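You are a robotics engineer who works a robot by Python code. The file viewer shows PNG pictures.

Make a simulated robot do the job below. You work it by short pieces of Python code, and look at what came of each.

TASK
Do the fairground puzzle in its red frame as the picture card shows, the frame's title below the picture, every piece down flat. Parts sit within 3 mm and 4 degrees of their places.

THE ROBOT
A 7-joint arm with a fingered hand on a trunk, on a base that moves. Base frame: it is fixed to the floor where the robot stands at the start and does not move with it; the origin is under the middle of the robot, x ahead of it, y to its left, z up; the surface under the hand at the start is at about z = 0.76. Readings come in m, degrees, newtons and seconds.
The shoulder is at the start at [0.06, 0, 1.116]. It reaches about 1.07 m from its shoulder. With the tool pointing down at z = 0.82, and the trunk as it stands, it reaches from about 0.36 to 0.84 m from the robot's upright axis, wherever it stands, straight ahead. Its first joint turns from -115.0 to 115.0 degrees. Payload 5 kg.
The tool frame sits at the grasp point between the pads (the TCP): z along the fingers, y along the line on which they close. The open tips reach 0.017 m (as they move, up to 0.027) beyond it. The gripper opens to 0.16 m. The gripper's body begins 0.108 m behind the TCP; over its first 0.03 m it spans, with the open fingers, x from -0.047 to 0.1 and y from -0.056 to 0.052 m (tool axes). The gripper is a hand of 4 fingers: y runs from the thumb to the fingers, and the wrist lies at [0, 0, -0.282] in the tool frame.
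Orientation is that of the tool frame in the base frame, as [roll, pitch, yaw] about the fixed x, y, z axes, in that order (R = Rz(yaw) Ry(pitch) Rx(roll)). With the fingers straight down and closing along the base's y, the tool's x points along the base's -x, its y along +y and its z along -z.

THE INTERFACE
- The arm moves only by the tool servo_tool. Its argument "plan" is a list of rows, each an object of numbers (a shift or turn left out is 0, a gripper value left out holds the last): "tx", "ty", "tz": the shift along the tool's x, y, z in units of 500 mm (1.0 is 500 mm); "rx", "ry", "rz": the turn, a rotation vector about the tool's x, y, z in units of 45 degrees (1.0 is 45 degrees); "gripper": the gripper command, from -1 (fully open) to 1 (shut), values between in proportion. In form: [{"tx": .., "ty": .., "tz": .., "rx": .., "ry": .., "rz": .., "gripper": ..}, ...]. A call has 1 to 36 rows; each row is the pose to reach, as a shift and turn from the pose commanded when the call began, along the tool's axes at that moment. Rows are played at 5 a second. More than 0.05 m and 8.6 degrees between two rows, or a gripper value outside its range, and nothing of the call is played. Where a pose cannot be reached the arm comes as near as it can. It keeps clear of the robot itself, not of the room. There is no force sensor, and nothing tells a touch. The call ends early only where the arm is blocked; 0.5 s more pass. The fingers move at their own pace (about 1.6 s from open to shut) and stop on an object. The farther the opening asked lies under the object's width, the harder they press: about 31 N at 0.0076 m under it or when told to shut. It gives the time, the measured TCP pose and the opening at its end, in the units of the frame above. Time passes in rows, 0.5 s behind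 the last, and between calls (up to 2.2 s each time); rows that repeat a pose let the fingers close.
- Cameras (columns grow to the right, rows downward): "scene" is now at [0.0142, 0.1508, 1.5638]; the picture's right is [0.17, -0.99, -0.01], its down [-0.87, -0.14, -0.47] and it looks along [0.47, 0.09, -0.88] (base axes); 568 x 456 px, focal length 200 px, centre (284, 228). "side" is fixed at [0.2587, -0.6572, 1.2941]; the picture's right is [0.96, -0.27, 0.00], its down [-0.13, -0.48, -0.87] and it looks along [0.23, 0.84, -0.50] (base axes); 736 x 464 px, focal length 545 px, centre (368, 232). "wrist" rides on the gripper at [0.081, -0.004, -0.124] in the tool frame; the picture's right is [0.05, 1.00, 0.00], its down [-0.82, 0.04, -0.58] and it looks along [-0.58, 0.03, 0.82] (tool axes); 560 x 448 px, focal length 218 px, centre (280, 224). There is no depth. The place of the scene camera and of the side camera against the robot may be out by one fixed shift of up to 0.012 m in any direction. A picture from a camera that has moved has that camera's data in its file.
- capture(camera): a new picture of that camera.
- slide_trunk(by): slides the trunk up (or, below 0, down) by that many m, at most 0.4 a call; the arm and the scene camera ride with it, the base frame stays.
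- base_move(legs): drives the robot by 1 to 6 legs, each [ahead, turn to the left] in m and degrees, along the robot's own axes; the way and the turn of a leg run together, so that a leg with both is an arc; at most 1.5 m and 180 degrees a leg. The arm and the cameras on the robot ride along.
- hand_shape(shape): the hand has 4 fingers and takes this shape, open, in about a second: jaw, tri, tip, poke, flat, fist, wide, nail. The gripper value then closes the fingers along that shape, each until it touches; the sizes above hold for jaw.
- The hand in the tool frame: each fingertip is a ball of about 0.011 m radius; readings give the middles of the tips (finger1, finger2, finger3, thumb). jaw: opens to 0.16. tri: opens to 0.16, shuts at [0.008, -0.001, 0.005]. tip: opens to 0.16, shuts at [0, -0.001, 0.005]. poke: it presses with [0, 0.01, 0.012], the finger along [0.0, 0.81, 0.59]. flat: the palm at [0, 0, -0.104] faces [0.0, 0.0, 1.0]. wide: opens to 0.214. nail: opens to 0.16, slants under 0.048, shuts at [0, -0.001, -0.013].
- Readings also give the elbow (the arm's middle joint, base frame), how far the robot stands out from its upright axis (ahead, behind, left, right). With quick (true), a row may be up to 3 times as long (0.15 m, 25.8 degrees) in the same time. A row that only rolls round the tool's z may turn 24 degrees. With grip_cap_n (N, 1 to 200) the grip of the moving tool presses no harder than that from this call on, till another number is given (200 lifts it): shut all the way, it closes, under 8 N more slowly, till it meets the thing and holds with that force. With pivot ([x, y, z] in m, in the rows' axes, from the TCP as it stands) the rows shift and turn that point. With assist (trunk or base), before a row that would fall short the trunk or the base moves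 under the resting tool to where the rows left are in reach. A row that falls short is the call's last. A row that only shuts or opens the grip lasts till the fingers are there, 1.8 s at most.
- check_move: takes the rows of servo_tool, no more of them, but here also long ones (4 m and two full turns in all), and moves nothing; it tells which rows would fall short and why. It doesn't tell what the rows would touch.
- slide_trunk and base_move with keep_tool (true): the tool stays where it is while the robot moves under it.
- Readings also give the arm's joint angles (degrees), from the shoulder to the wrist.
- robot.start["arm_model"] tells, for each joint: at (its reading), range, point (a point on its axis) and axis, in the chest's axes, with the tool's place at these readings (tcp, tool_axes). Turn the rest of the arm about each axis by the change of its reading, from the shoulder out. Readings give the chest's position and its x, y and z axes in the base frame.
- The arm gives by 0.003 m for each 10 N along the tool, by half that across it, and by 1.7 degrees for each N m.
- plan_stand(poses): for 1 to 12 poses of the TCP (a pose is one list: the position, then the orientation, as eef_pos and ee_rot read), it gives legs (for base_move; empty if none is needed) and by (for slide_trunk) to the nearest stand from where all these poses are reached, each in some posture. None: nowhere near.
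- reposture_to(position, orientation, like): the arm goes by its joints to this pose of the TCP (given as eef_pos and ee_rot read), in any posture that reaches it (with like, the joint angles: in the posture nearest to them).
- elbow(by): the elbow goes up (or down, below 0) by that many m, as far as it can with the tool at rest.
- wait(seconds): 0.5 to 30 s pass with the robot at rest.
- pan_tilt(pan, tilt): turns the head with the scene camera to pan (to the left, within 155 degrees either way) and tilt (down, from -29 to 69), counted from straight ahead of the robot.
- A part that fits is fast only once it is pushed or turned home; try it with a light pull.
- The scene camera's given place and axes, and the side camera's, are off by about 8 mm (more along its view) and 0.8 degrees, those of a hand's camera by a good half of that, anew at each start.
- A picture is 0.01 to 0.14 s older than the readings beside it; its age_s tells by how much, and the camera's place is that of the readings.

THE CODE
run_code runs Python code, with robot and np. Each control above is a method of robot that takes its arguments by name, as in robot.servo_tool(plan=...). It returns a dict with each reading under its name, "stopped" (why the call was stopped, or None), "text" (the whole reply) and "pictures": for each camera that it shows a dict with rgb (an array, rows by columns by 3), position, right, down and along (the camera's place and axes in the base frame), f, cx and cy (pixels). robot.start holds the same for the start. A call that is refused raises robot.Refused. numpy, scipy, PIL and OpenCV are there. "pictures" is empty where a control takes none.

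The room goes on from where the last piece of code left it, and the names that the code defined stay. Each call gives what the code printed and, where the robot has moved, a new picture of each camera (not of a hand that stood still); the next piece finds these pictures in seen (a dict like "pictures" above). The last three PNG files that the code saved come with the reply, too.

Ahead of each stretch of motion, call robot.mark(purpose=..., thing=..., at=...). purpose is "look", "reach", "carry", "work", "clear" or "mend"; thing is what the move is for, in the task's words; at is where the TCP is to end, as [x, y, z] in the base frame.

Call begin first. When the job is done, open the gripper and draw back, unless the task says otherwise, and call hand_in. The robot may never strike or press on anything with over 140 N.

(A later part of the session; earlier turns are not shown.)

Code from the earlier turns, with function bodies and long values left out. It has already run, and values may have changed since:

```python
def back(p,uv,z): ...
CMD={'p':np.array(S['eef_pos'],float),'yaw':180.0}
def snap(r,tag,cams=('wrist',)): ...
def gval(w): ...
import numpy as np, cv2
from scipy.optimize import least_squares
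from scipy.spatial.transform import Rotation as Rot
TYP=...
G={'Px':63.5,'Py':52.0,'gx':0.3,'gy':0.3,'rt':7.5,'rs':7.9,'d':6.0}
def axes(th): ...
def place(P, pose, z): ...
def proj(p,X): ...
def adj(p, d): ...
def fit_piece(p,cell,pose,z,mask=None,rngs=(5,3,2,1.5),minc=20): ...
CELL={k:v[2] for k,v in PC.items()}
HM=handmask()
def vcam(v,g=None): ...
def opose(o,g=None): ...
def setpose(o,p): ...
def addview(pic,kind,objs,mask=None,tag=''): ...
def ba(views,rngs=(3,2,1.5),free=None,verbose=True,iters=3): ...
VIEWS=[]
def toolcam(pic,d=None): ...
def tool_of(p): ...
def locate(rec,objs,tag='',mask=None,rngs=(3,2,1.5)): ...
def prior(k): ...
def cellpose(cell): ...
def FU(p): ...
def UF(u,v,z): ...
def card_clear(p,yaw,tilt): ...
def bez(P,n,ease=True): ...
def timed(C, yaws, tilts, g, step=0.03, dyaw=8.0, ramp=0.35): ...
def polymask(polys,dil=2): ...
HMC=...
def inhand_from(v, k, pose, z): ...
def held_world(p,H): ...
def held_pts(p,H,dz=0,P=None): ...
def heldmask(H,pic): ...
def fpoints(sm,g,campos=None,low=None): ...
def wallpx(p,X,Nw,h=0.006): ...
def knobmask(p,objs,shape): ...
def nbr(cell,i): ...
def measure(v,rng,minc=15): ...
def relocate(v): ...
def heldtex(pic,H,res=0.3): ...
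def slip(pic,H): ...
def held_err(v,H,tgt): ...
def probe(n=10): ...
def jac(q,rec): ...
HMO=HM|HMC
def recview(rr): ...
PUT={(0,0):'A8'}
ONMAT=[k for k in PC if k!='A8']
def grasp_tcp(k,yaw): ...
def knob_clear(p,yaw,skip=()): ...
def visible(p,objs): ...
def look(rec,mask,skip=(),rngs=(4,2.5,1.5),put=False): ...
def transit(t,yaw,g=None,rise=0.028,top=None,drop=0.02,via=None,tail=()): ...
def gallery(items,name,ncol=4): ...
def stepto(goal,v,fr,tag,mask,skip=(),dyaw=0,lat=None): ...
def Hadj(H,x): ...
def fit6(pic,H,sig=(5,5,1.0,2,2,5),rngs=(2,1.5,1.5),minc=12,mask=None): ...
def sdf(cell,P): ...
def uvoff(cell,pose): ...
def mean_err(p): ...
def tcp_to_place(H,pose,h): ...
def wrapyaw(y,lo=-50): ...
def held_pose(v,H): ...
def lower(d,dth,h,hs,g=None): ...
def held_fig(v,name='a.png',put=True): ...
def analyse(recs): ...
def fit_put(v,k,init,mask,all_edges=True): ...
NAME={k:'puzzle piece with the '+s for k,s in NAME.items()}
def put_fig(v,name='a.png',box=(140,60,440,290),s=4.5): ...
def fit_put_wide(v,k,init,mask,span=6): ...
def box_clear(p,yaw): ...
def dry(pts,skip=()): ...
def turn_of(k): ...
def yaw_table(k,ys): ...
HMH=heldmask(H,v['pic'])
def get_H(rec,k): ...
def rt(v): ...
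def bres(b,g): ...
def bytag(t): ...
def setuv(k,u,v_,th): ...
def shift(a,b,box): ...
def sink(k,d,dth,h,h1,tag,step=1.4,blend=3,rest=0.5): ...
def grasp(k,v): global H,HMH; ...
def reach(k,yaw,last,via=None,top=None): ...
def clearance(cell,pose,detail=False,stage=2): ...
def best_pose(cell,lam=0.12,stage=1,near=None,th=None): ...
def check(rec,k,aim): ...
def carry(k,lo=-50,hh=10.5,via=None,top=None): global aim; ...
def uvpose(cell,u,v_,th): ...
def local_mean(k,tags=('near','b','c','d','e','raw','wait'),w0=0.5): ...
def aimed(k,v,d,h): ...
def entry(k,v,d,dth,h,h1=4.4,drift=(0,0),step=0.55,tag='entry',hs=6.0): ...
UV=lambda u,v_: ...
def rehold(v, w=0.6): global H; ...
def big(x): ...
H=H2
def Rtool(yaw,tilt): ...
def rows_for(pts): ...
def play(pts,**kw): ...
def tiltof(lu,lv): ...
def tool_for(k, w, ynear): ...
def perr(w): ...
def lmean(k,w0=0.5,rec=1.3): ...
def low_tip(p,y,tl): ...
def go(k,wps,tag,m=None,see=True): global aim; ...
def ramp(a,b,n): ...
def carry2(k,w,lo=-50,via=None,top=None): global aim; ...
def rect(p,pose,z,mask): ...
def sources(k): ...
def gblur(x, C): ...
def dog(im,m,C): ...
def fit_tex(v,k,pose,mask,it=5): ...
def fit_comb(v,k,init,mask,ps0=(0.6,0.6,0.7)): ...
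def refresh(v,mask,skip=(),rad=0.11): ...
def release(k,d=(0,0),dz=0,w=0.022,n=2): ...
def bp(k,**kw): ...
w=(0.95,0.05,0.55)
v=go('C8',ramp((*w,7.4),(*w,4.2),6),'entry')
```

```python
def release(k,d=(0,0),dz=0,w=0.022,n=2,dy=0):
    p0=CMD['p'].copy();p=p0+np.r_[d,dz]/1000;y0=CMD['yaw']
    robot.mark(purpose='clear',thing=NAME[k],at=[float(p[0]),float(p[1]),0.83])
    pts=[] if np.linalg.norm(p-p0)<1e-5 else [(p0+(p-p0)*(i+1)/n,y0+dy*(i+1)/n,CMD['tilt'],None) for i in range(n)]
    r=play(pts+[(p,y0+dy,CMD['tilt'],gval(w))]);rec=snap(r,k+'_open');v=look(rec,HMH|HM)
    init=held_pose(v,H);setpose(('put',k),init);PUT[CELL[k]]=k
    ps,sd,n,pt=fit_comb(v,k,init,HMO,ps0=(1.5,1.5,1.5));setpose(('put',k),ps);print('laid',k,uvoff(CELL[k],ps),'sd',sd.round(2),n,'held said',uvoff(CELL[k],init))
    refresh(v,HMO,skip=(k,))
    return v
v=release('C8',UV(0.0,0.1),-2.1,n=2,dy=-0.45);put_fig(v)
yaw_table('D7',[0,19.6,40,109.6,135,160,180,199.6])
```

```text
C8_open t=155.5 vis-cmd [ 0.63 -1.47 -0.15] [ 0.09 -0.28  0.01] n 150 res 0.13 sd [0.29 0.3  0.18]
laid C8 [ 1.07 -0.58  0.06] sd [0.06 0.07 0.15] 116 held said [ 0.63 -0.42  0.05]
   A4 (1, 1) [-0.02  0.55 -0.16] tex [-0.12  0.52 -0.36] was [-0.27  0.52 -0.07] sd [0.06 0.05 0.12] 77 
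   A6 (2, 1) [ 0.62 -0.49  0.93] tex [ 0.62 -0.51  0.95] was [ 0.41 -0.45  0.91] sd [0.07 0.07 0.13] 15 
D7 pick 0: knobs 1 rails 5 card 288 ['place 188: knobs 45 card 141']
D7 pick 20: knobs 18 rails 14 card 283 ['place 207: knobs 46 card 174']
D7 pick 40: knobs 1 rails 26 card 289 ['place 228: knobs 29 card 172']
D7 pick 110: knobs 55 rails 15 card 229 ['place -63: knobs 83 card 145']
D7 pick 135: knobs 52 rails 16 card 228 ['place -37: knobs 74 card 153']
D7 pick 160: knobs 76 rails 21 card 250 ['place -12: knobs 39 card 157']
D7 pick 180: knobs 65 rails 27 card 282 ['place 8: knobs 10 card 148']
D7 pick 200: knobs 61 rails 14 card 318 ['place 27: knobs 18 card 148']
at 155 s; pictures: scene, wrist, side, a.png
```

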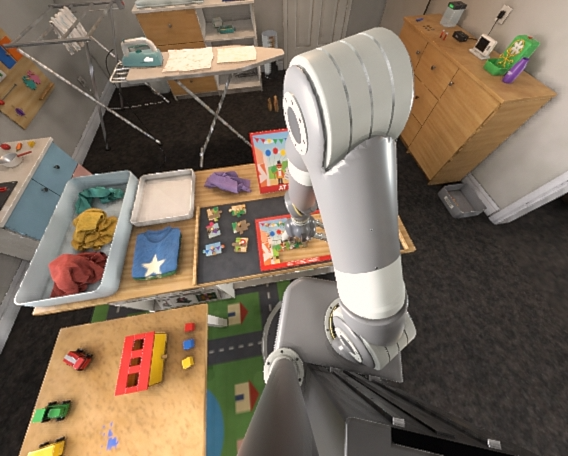

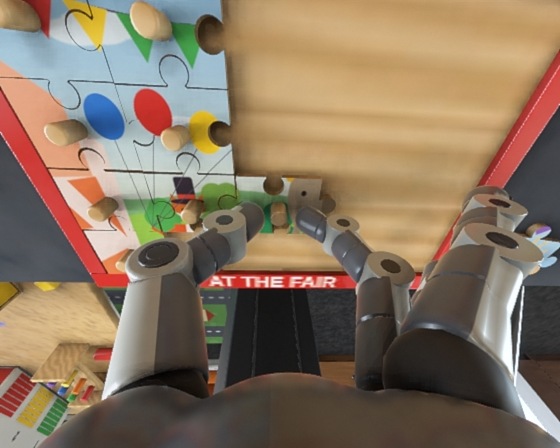

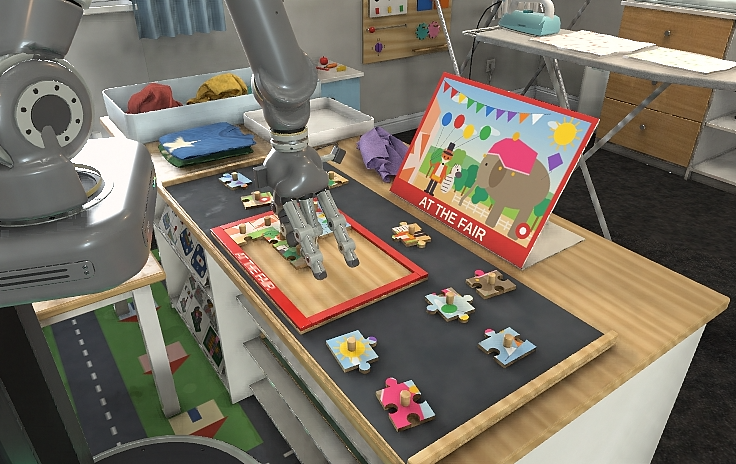

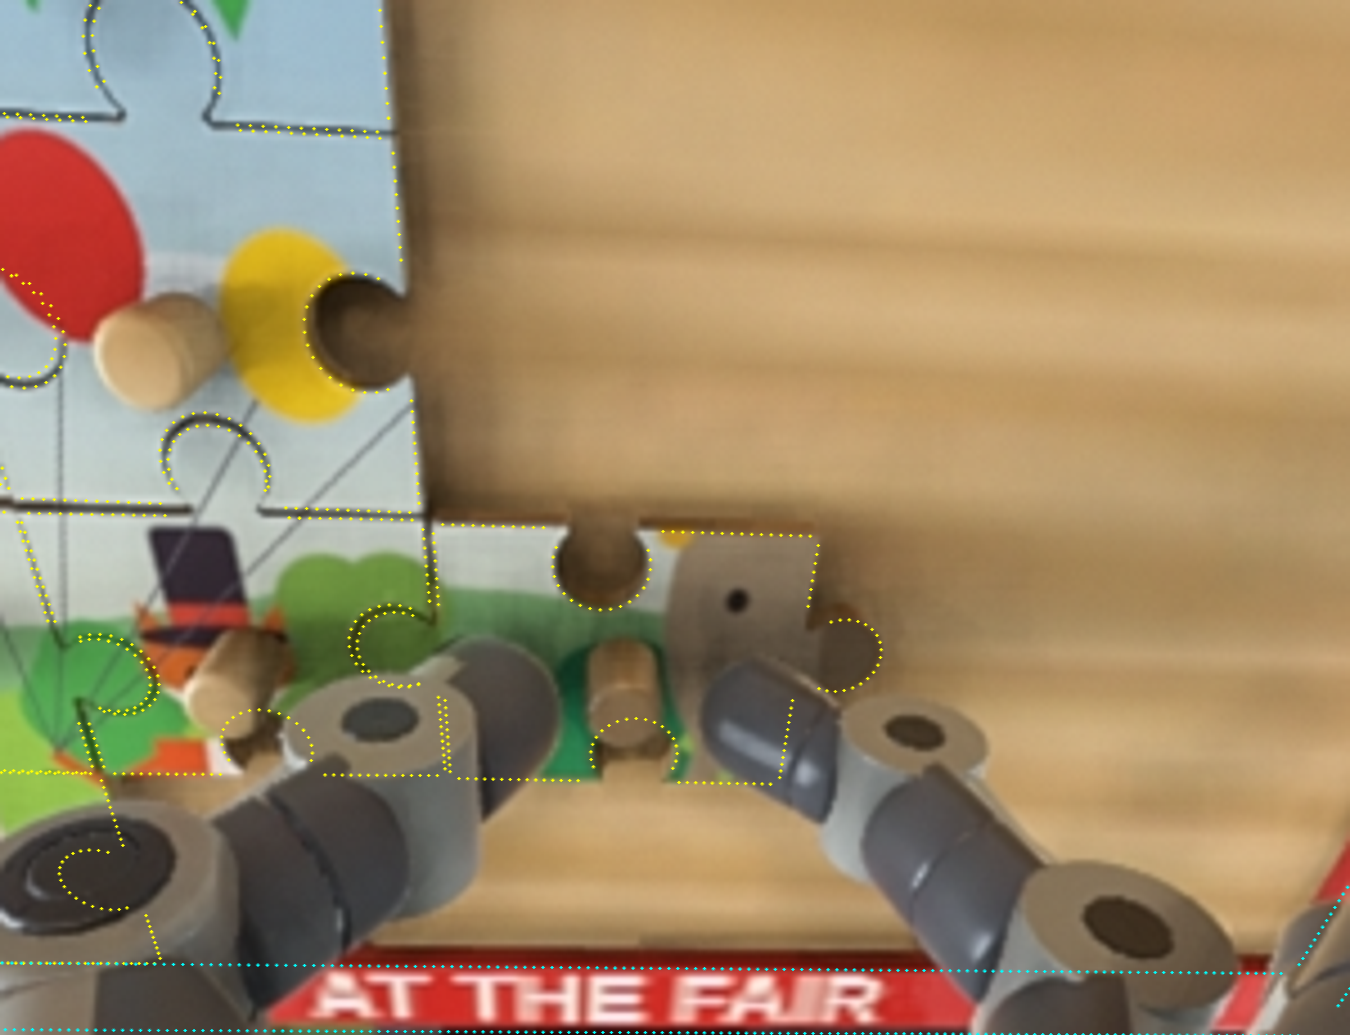

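```python
def tie(v,bl,mask,verbose=False):
    p=vcam(v);obs=[];Q=np.array([[-20,0.],[20,0]])
    for c,j in PUT.items():
        if not visible(p,[('put',j)]) or not sources(j): continue
        o=opose(('put',j)).copy();pt,I=fit_tex(v,j,o,mask,it=6);C=np.linalg.inv(I+1e-4*np.eye(3))
        if np.sqrt(max(C[0,0],C[1,1]))>0.35 or abs(pt-o).max()>2.5: continue
        C=2*C+np.diag([0.17,0.17,0.3])**2;obs.append((j,proj(p,place(Q,pt,G['zp'])),o,np.linalg.cholesky(np.linalg.inv(C)).T))
    if not obs: return None
    keys=[('c',v['id'],j) for j in range(6)];x0=np.array([G[q] for q in keys])
    def pz(g):
        pp=vcam(v,g);out=[]
        for j,uv,o,L in obs:
            X=back(pp,uv,G['zp']/1000)[:,:2]*1000;d=X[1]-X[0];th=np.degrees(np.arctan2(d[1],d[0]))+90
            out.append(np.r_[X.mean(0)-o[:2],(th-o[2]+180)%360-180])
        return out
    def f(x):
        g=dict(G);g.update(zip(keys,x));r=[x/np.array([0.9]*3+[0.08]*3)]
        for b in bl:
            q=bres(b,g);r.append(b['w']*np.sign(q)*np.sqrt(np.log1p((q/0.3)**2))*0.3/0.4)
        for d,(j,uv,o,L) in zip(pz(g),obs):
            q=L@d;n=np.linalg.norm(q)+1e-9;r.append(q/n*2*np.sqrt(np.log1p((n/2)**2)))
        return np.concatenate(r)
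    s=least_squares(f,x0,diff_step=None,x_scale=np.array([1,1,1,.1,.1,.1]));G.update(zip(keys,s.x))
    if verbose: print('   tie',(s.x-x0).round(2),[(o[0],d.round(2)) for o,d in zip(obs,pz(G))])
    return np.sqrt(np.diag(np.linalg.inv(s.jac.T@s.jac))),len(obs)
def look(rec,mask,skip=(),rngs=(4,2.5,1.5),put=False):
    p=adj(rec['pics']['wrist'],[G[('he',j)] for j in range(6)])
    objs=visible(p,[('mat',k) for k in ONMAT if k not in skip])+['frame']
    v=addview(rec['pics']['wrist'],'wrist',objs,mask,rec['tag']);v['rec']=rec;rec['view']=v;v['filled']=set(PUT)
    if rec['tag'].split('_')[-1] not in('hover','shut'): v['filled'].add(CELL[rec['tag'][:2]])
    bl,sd=ba([v],rngs,free=lambda k:k[0]=='c',verbose=False);sd=[sd[('c',v['id'],j)] for j in range(3)];nt=0
    if rec['tag'].split('_')[-1] not in('hover','shut') or max(sd)>0.15:
        o=tie(v,bl,mask)
        if o: sd=o[0][:3];nt=o[1]
    t,R=tool_of(vcam(v));c=rec['cmd'];v['tool']=(t,R);v['err']=(t-c[0])*1000
    rr=np.concatenate([bres(b,G) for b in bl])
    print(rec['tag'],'t=%.1f'%rec['time'],'vis-cmd',v['err'].round(2),np.degrees(Rot.from_matrix(R@Rtool(c[1],c[2]).T).as_rotvec()).round(2),'n',len(rr),'laid',nt,'res %.2f'%np.median(abs(rr)),'sd',np.round(sd,2))
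    return v
print(np.degrees(np.arctan2(*axes(20.)[0,1::-1])))
setuv('A4',-0.3,0.1,0.2);setuv('A6',0.41,-0.73,1.13);setuv('A8',-0.45,0.5,0.45)
del PUT[(2,2)]
for w in VIEWS[-4:]:
    bl,sd=ba([w],(2,1.5),free=lambda k:k[0]=='c',verbose=False);o=tie(w,bl,w['mask'],True)
    t,R=tool_of(vcam(w));e0=w['err'];w['tool']=(t,R);w['err']=(t-w['rec']['cmd'][0])*1000;print(w['tag'],e0.round(2),w['err'].round(2),o[0].round(2))
PUT[(2,2)]='C8';refresh(VIEWS[-1],HMO)
```

```text
-70.0
   tie [-0.27 -0.05 -0.11  0.05  0.02  0.05] [('A8', array([ 0.01, -0.38,  0.32])), ('D2', array([-0.17, -0.07, -0.17])), ('A4', array([ 0.1 ,  0.1 , -0.41])), ('A3', array([ 0.03, -0.07, -0.09])), ('C7', array([ 0.1 , -0.19,  0.2 ])), ('A6', array([ 0.01, -0.04, -0.07]))]
C8_near [ 1.36 -2.08 -0.08] [ 1.43 -1.62 -0.17] [0.14 0.13 0.06 0.04 0.02 0.02]
   tie [-0.17  0.02 -0.03  0.03  0.02  0.02] [('A8', array([ 0.03, -0.37,  0.05])), ('D2', array([-0.18, -0.06, -0.14])), ('A4', array([ 0.09,  0.11, -0.42])), ('A3', array([ 0.05, -0.06, -0.08])), ('C7', array([ 0.08, -0.12,  0.1 ])), ('A6', array([ 0.02, -0.02, -0.09]))]
C8_b [ 1.59 -1.35 -0.42] [ 1.5  -1.04 -0.51] [0.14 0.13 0.05 0.04 0.02 0.02]
   tie [ 0.09  0.14  0.07 -0.   -0.   -0.03] [('D2', array([-0.17, -0.07, -0.15])), ('A4', array([ 0.1 ,  0.1 , -0.41])), ('A3', array([ 0.07, -0.07, -0.04])), ('C7', array([ 0.02, -0.11,  0.08])), ('A6', array([ 0.01,  0.01, -0.16]))]
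C8_entry [ 0.82 -0.83 -0.68] [ 0.64 -0.9  -0.69] [0.14 0.14 0.06 0.04 0.02 0.02]
   tie [-0.24  0.23  0.11  0.03  0.04 -0.03] [('D2', array([-0.07, -0.13, -0.03])), ('A4', array([ 0.16,  0.01, -0.53])), ('A3', array([ 0.05, -0.12, -0.08])), ('C7', array([ 0.27,  0.02, -0.08])), ('A6', array([ 0.01, -0.13, -0.12]))]
C8_open [ 0.63 -1.47 -0.15] [ 0.4  -1.45 -0.14] [0.15 0.14 0.06 0.04 0.02 0.02]
   A4 (1, 1) [-0.15  0.28 -0.1 ] tex [-0.25  0.26 -0.31] was [-0.3  0.1  0.2] sd [0.06 0.05 0.12] 77 
   A6 (2, 1) [ 0.53 -0.74  0.99] tex [ 0.53 -0.76  1.  ] was [ 0.41 -0.73  1.13] sd [0.08 0.07 0.13] 11 
   C8 (2, 2) [ 0.98 -0.79  0.1 ] tex [ 0.99 -0.72 -0.03] was [ 1.07 -0.58  0.06] sd [0.06 0.07 0.15] 116
at 155 s; pictures: none, as the robot has not moved
```

```python
print(NAME['D7'],TYP[(0,4)],TYP[(0,3)],TYP[(0,2)]);v=reach('D7',19.6,'C8')
```

```text
puzzle piece with the sun (1, 0, 0, 1) (-1, -1, 0, 1) (1, 1, 0, -1)
15 rows; every row is in reach ; card 0.241 rails 0.031 knobs 0.0220 A6
D7_hover t=159.0 vis-cmd [ 0.2  -0.38 -0.99] [ 0.08 -0.1  -0.04] n 303 laid 0 res 0.12 sd [0.24 0.23 0.16]
piece found [ 0.15 -0.04 -0.09] (np.float64(0.11190043601800051), 109)
at 159 s; pictures: scene, wrist, side
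```

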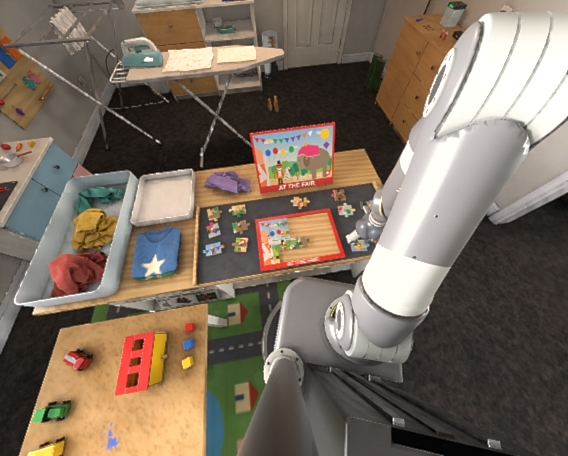

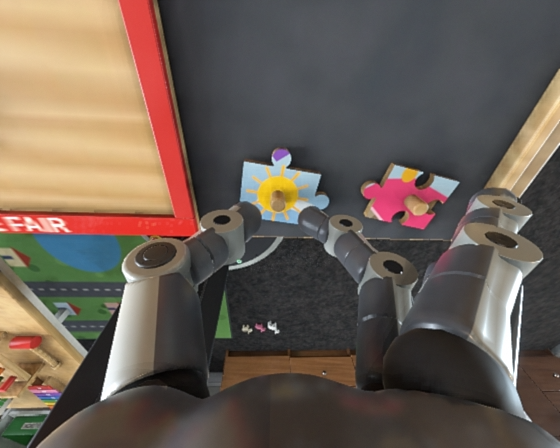

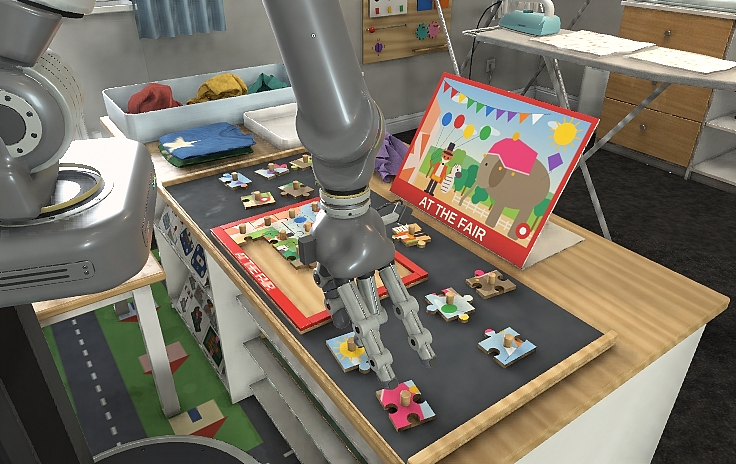

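```python
v=grasp('D7',v);held_fig(v,put=False)
```

```text
width 0.0103 [-0.0003, 0.0142, 0.0057] [0.0004, -0.0177, 0.0032]
D7_shut t=161.6 vis-cmd [ 0.37 -0.15 -0.81] [ 0.05 -0.25 -0.01] n 194 laid 0 res 0.18 sd [0.23 0.22 0.16]
in hand [-0.71 -1.49 21.32] adj [-0.01  0.07  0.12  0.23 -0.6  -0.13] sd [0.05 0.08 0.17 0.18 0.29 0.12] res 0.111 n 175 moved [-0.24 -0.45 -2.5 ]
at 162 s; pictures: scene, wrist, side, a.png
```

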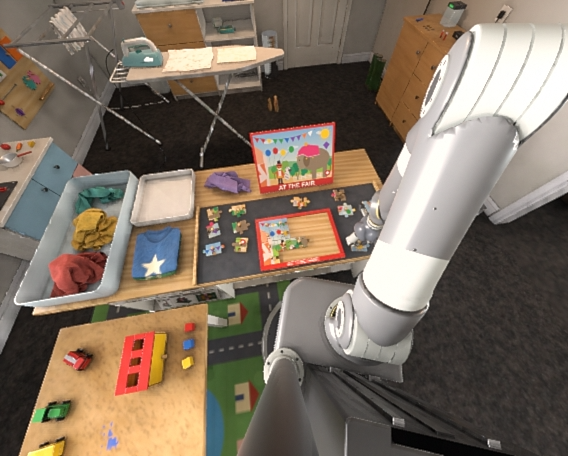

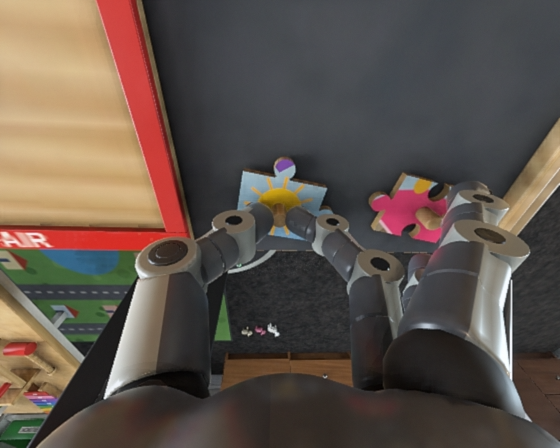

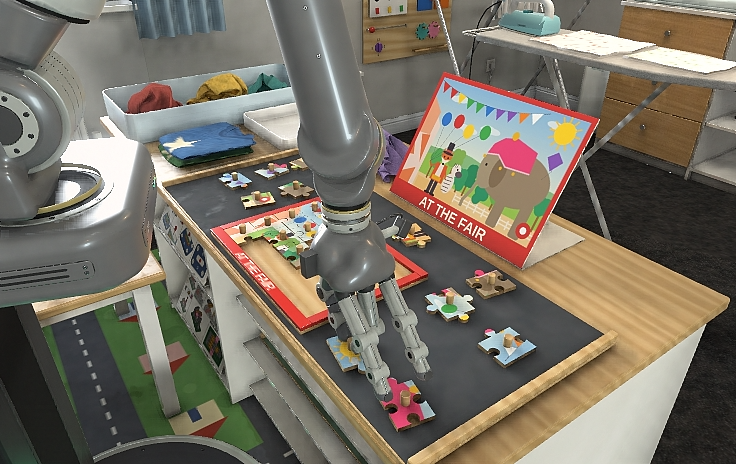

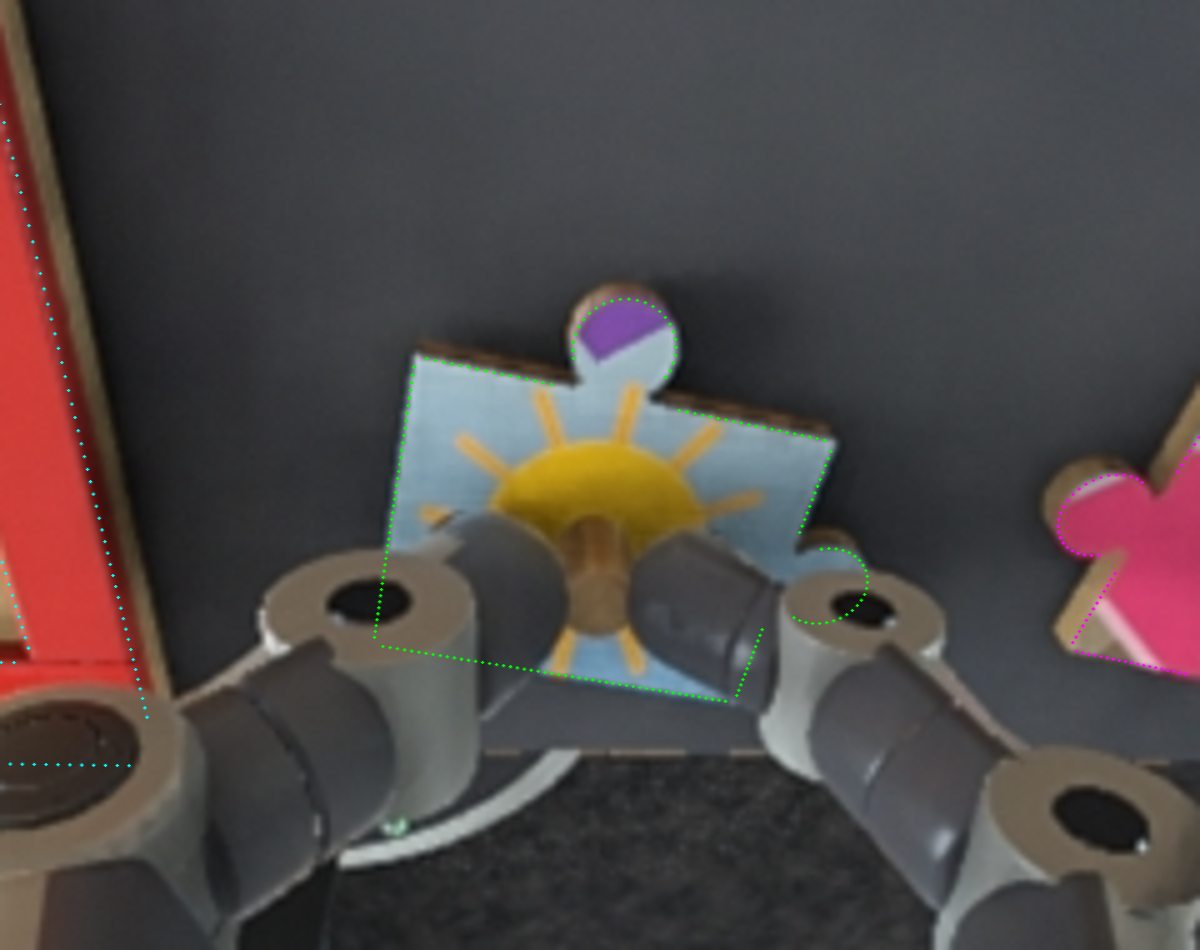

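```python
v=carry2('D7',(-1.8,-1.8,0,9.5));held_fig(v)
```

```text
yaw 210.0 clear at seat (np.float64(0.039520053379584044), 'C8')
32 rows; every row is in reach ; card 0.160 rails 0.018 knobs 0.0208 D8
D7_near t=168.2 vis-cmd [-0.75  0.07  0.37] [ 0.2  -0.23 -0.02] n 491 laid 4 res 0.12 sd [0.09 0.12 0.05]
slip [-0.07 -0.16 -0.55] edge fit [-0.16  0.04 -0.21  0.06  0.15 -0.46] res 0.08
to go (u,v) [1.2  0.81] turn 0.02 piece top over seat 10.63 lean u,v [0.48 0.77]
at [-3.   -2.61 -0.02] gaps1 {} gaps2 
this err [-0.66  0.14  0.37 -0.02] [15.5, 37.7, 29.6, 119.8, -42.1, 36.1, -91.4]
at 168 s; pictures: scene, wrist, side, a.png
```

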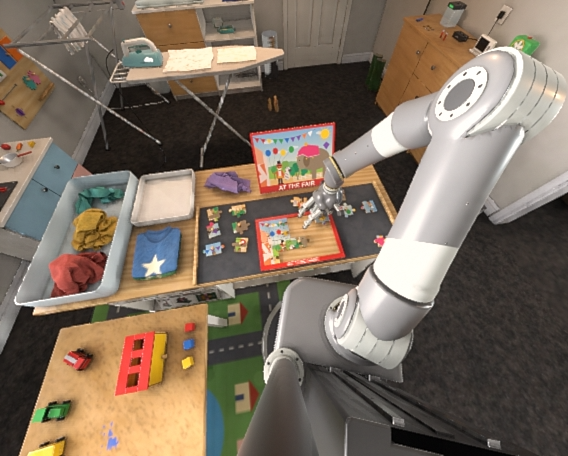

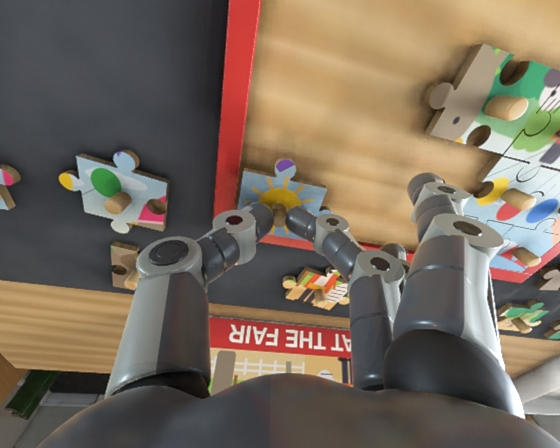

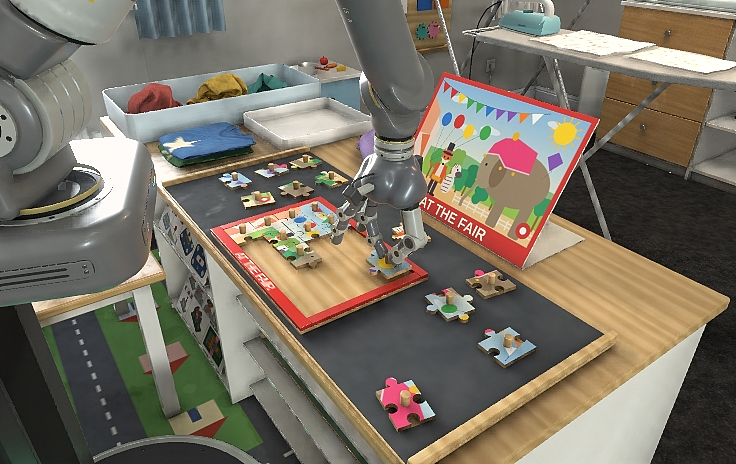

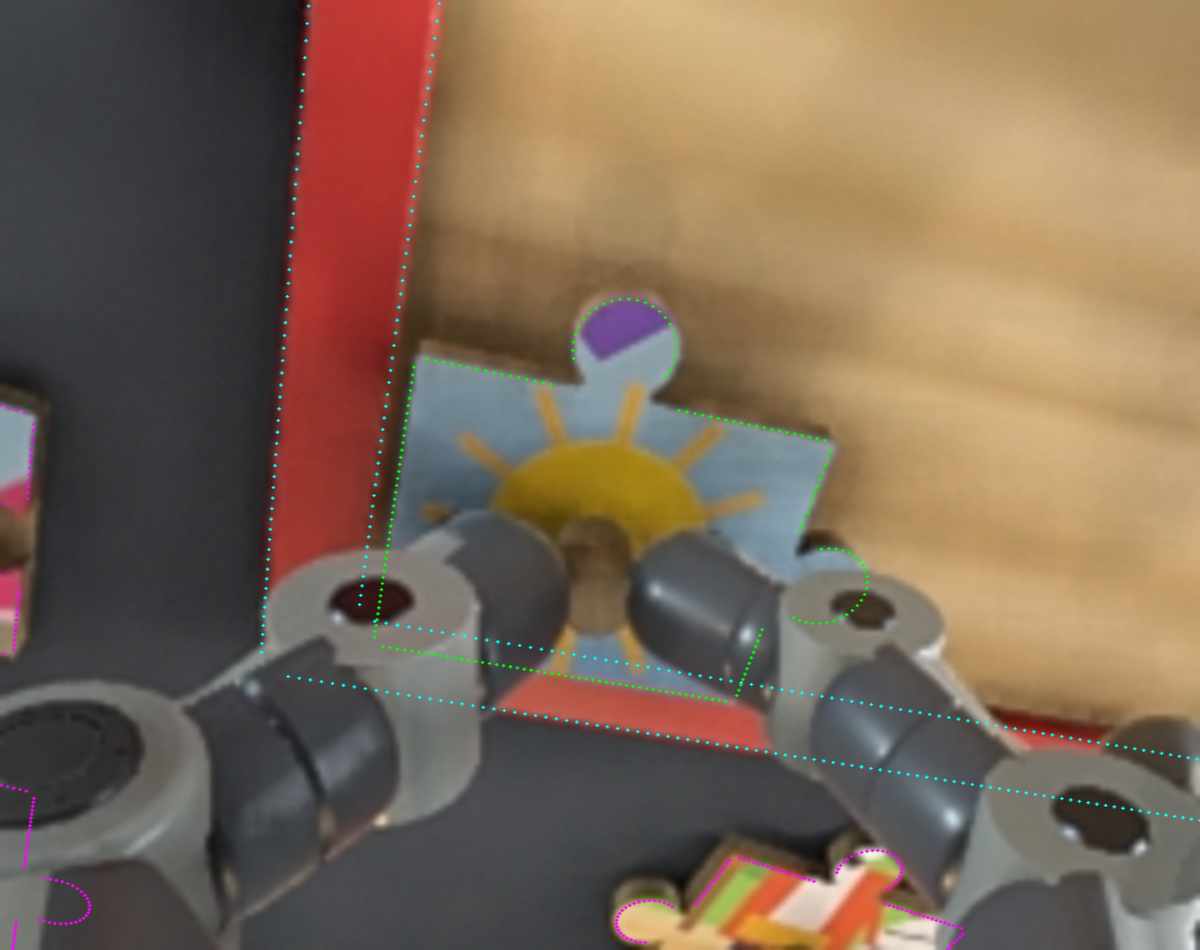

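```python
rehold(v,1.0)
v=go('D7',[(-2,-2,0,8.5),(-1.7,-1.7,0,6.2),(-1.4,-1.4,0,4.2),(-0.8,-0.6,0,3.0),(-0.3,0,0,2.3),(-0.2,0.1,0,2.1)],'set');held_fig(v)
```

```text
mean err [-0.43 -0.04  0.13 -0.01]
D7_set t=169.7 vis-cmd [ 0.19 -0.41 -0.65] [ 0.29 -0.25 -0.01] n 477 laid 3 res 0.12 sd [0.08 0.12 0.05]
slip [-0.01  0.02  0.03] edge fit [-0.06  0.11 -0.23  0.13  0.21  0.08] res 0.08
to go (u,v) [-0.48 -0.58] turn 0.0 piece top over seat 1.32 lean u,v [0.4  0.82]
at [ 0.28  0.68 -0.  ] gaps1 {'rim': 0.39} gaps2 
this err [ 0.28 -0.3  -0.64 -0.01] width 0.0097
at 170 s; pictures: scene, wrist, side, a.png
```

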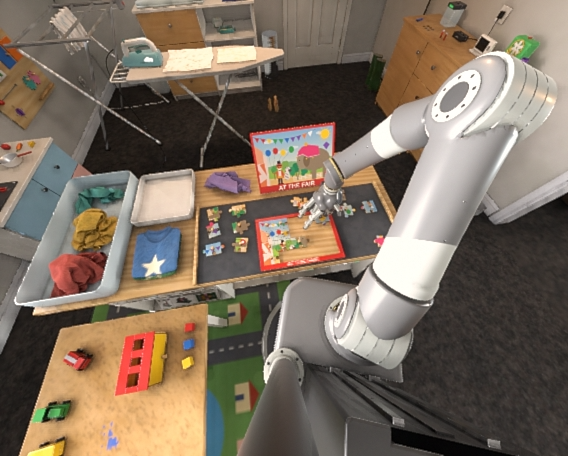

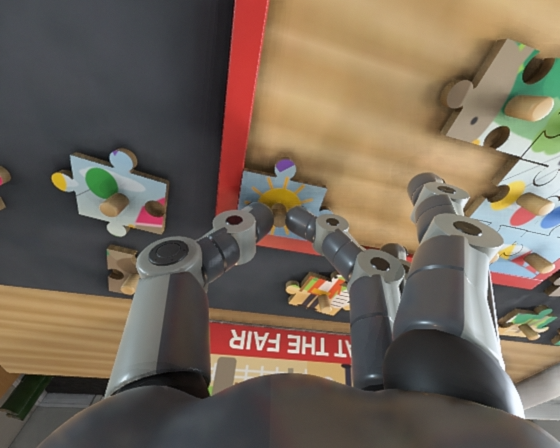

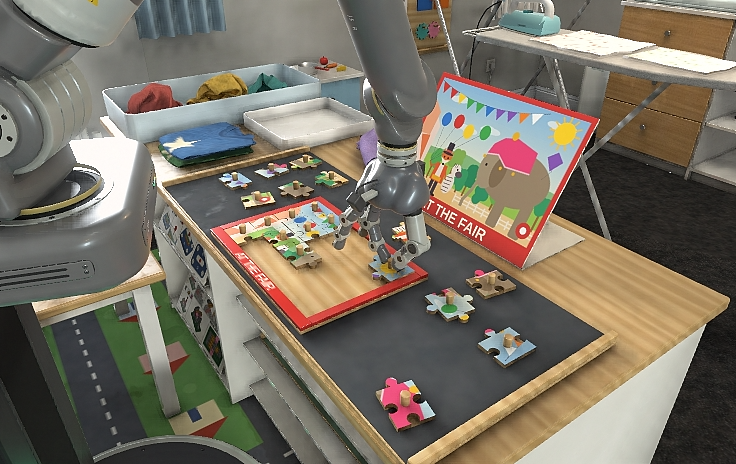

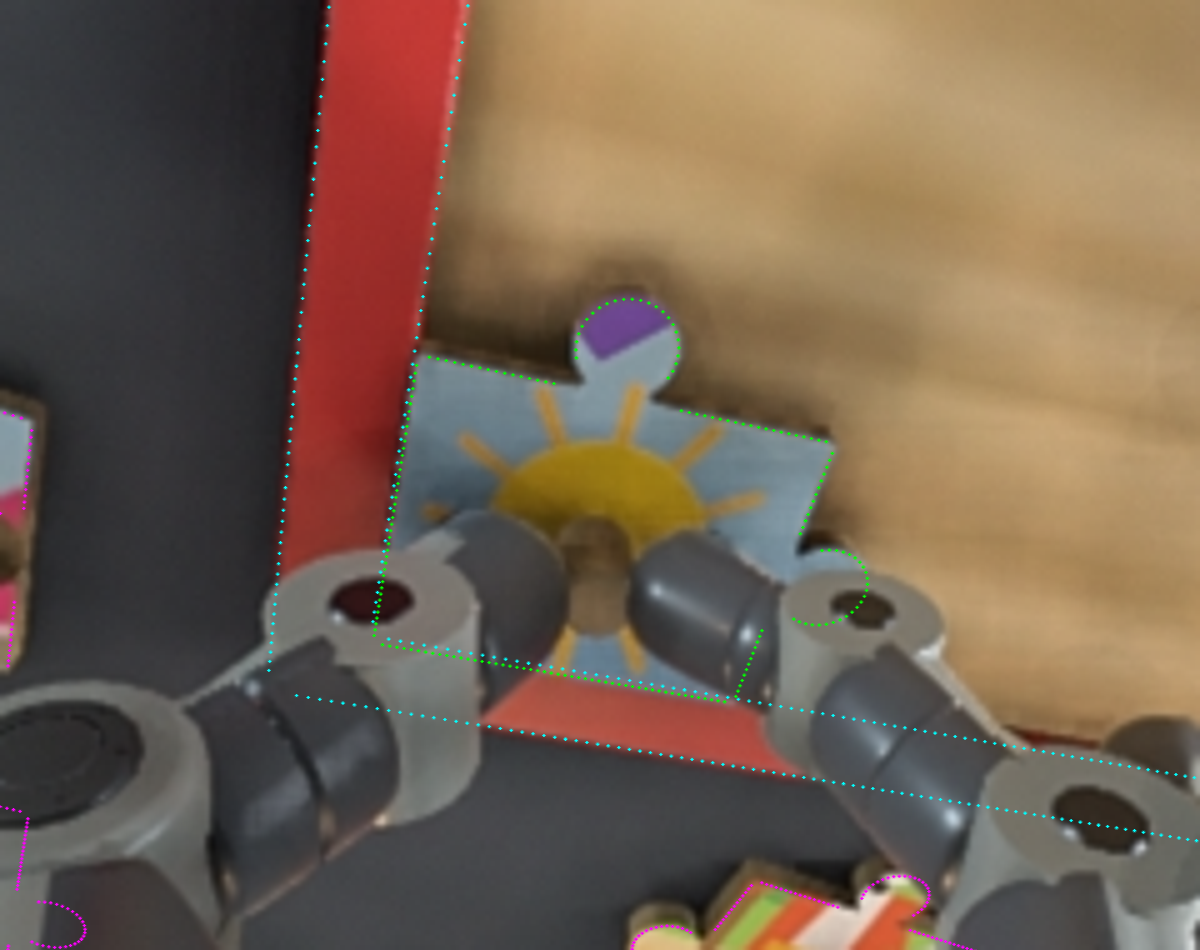

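```python
v=release('D7',UV(-0.3,-0.55),0.0,n=1);put_fig(v)
yaw_table('B8',[60,90,109.6,130,180,199.6,220])
```

```text
D7_open t=171.3 vis-cmd [ 0.87  0.42 -0.66] [ 0.28 -0.27 -0.02] n 435 laid 1 res 0.11 sd [0.09 0.14 0.07]
laid D7 [-0.99  0.61  0.01] sd [0.06 0.08 0.14] 105 held said [-0.57  1.06 -0.01]
B8 pick 60: knobs 76 rails 2 card 156 ['place 151: knobs 18 card 91']
B8 pick 90: knobs 92 rails 2 card 140 ['place 181: knobs 5 card 130']
B8 pick 110: knobs 74 rails 22 card 106 ['place 201: knobs 13 card 162']
B8 pick 130: knobs 38 rails 37 card 89 ['place 221: knobs 8 card 175']
B8 pick 180: knobs 1 rails 24 card 106 []
B8 pick 200: knobs 18 rails 22 card 139 ['place -69: knobs 19 card 144']
B8 pick 220: knobs 1 rails 24 card 175 ['place -49: knobs 38 card 148']
at 171 s; pictures: scene, wrist, side, a.png
```

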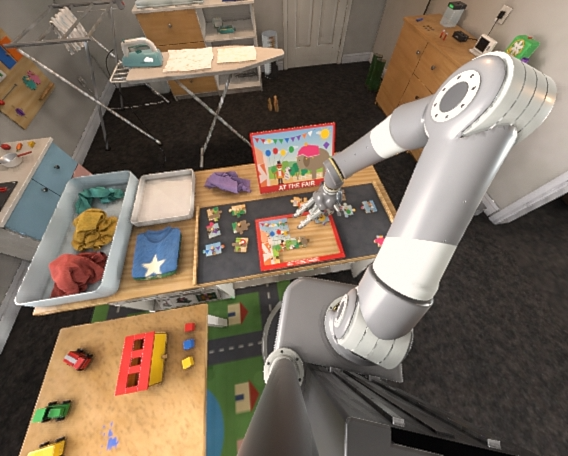

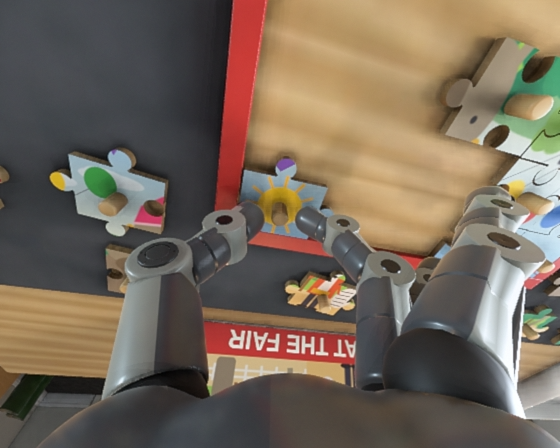

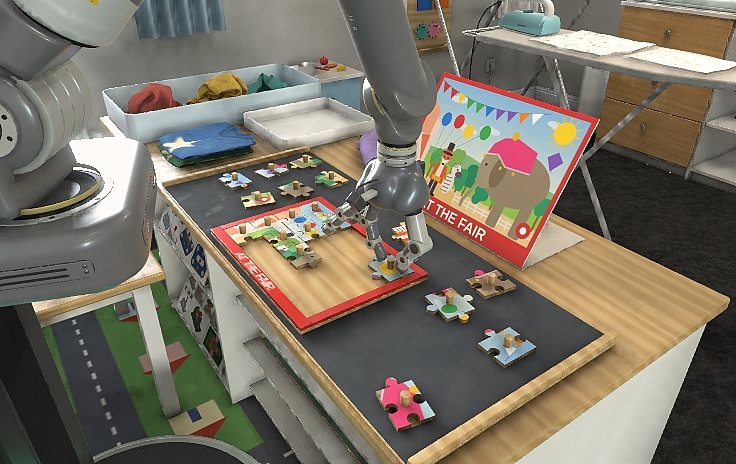

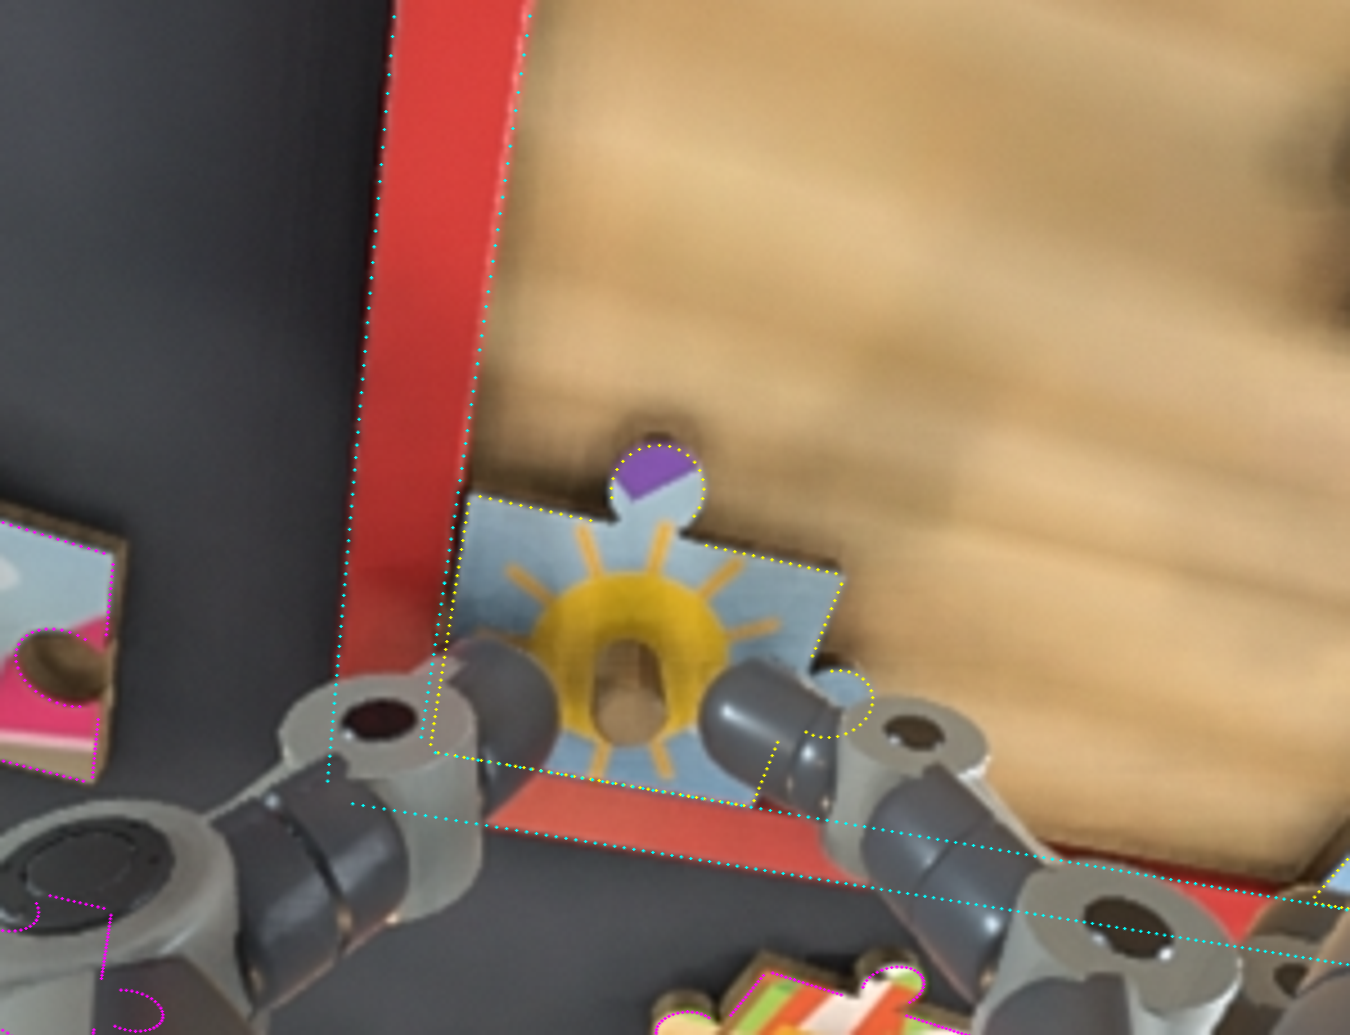

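```python
print(NAME['B8']);v=reach('B8',109.6,'D7')
```

```text
puzzle piece with the orange and white flags
20 rows; every row is in reach ; card 0.095 rails 0.035 knobs 0.0388 B7
B8_hover t=175.6 vis-cmd [ 0.18  1.01 -1.2 ] [0.18 0.16 0.09] n 435 laid 0 res 0.10 sd [0.11 0.17 0.1 ]
piece found [ 0.13 -0.15  0.01] (np.float64(0.10743228455594671), 104)
at 176 s; pictures: scene, wrist, side
```

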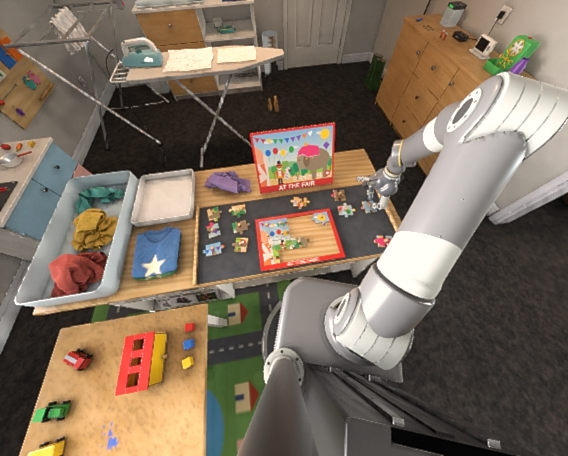

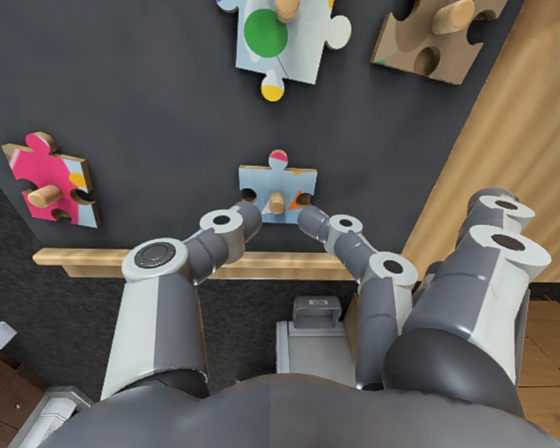

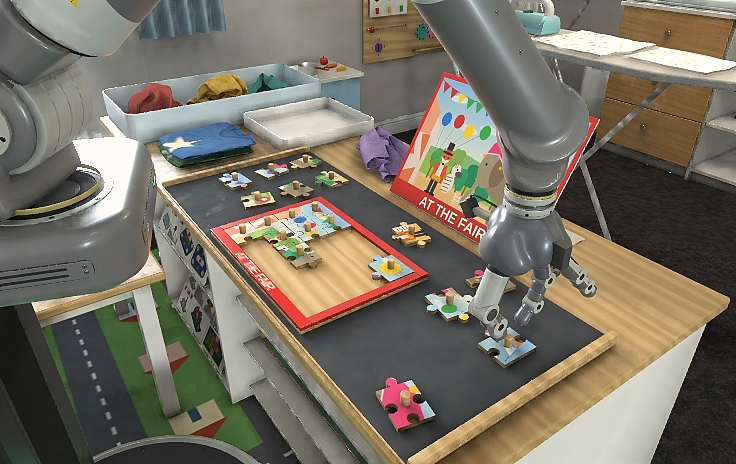

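```python
v=grasp('B8',v);held_fig(v,put=False);w=bp('B8',lam=0.03)
```

```text
width 0.0108 [-0.0002, 0.0131, 0.0059] [0.0, -0.0178, 0.0033]
B8_shut t=178.2 vis-cmd [ 0.17 -0.15 -0.94] [0.18 0.14 0.12] n 348 laid 0 res 0.09 sd [0.1  0.15 0.08]
in hand [ 3.2  -2.19 21.51] adj [ 0.    0.07 -0.12 -0.36 -0.52 -0.2 ] sd [0.06 0.11 0.23 0.6  0.4  0.17] res 0.172 n 134 moved [-1.27  2.32 -0.  ]
aim stage 1 [-1.13  0.18  0.46] {'rim': 0.65, 'D7': 0.58}
at 178 s; pictures: scene, wrist, side, a.png
```

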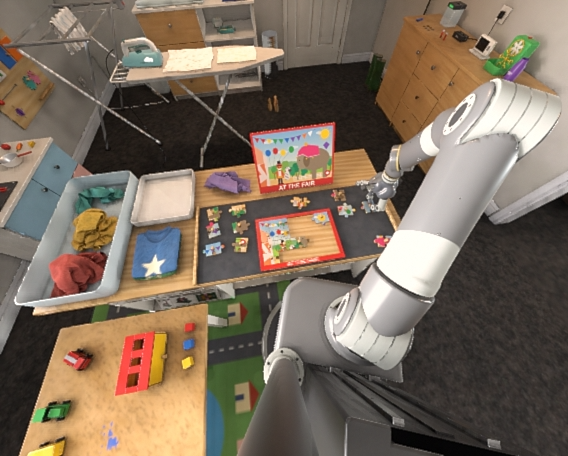

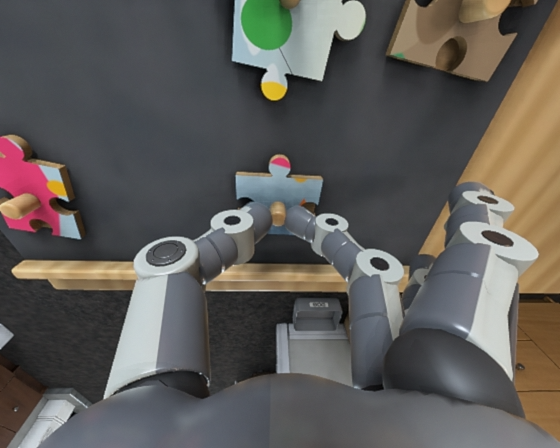

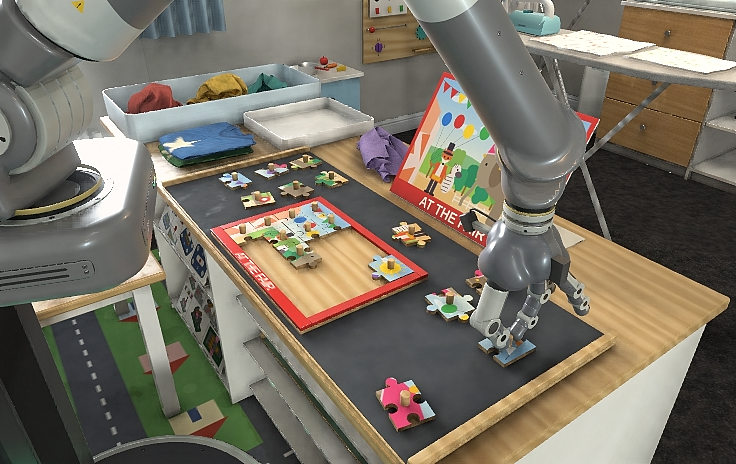

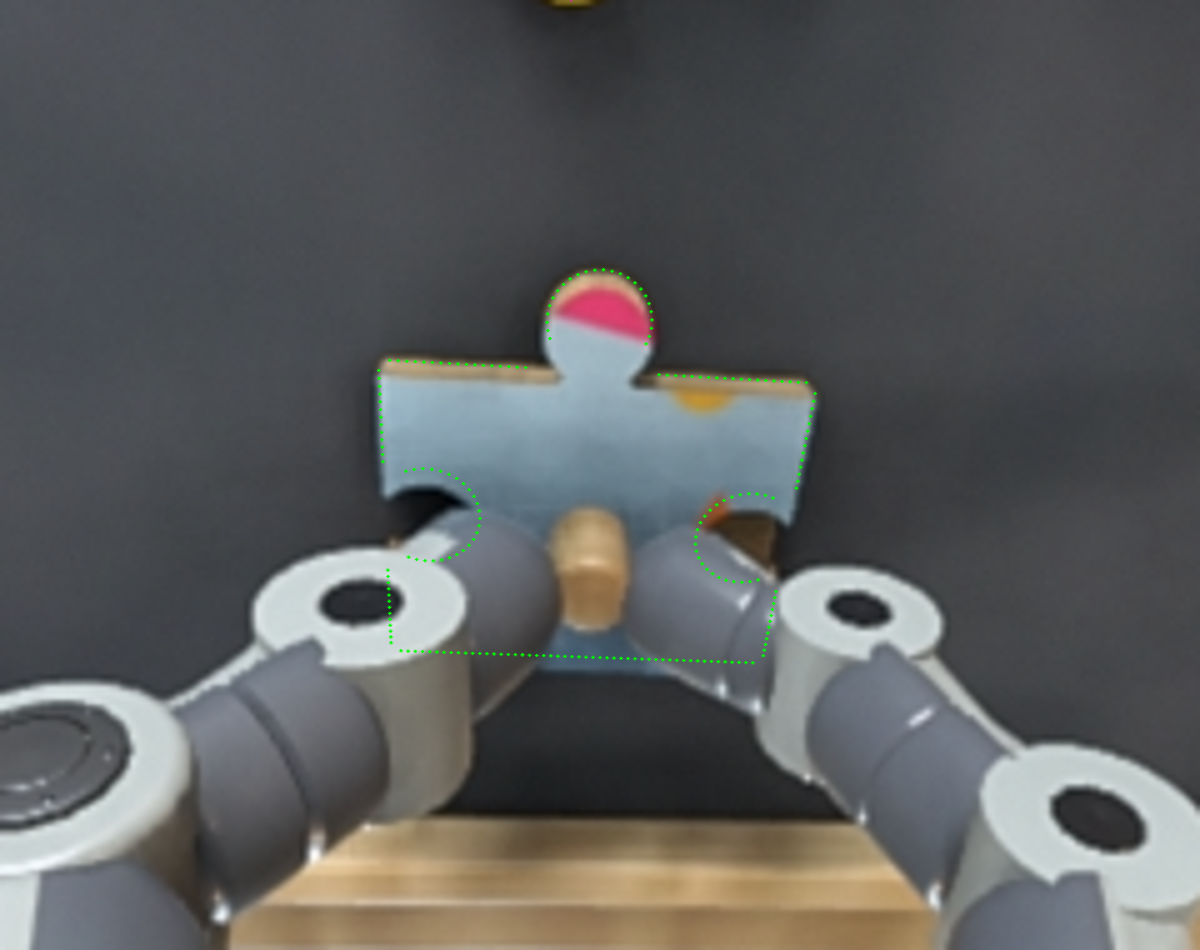

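```python
def get_H(rec,k):
    v=rec['view'];o=opose(('mat',k));best=None
    for dx,dy,dt in[(0,0,0),(1,0,0),(-1,0,0),(0,1,0),(0,-1,0),(0,0,2.5),(0,0,-2.5)]:
        c=fit_piece(vcam(v),CELL[k],o+[dx,dy,dt],G['zm']+0.6,HMC,rngs=(2,1.5,1.5),minc=12)
        H=inhand_from(v,k,c[0],G['zm']+0.6);x,sdv,mr,n=fit6(v['pic'],H,sig=(5,5,0.35,0.7,0.7,5));H=Hadj(H,x);t,R=held_world(toolcam(v['pic']),H)
        sc=n*np.exp(-mr/0.3)*np.exp(-(max(abs(t[0]*1000)-1.2,0)/1.5)**2)
        if best is None or sc>best[0]: best=(sc,H,x,sdv,mr,n,t,c)
    sc,H,x,sdv,mr,n,t,ps=best;H['pic']=v['pic'];H['q']=(mr,n)
    print('in hand',(t*1000).round(2),'adj',x.round(2),'sd',sdv.round(2),'res %.3f n %d'%(mr,n),'moved',(ps[0]-o).round(2));return H
H=get_H(v['rec'],'B8');HMH=heldmask(H,v['pic']);held_fig(v,put=False)
```

```text
in hand [ 0.62 -2.25 21.4 ] adj [ 0.02 -0.01 -0.02 -0.39 -0.32 -0.12] sd [0.06 0.09 0.17 0.27 0.31 0.14] res 0.095 n 153 moved [-0.42 -0.2  -0.03]
at 178 s; pictures: a.png
```

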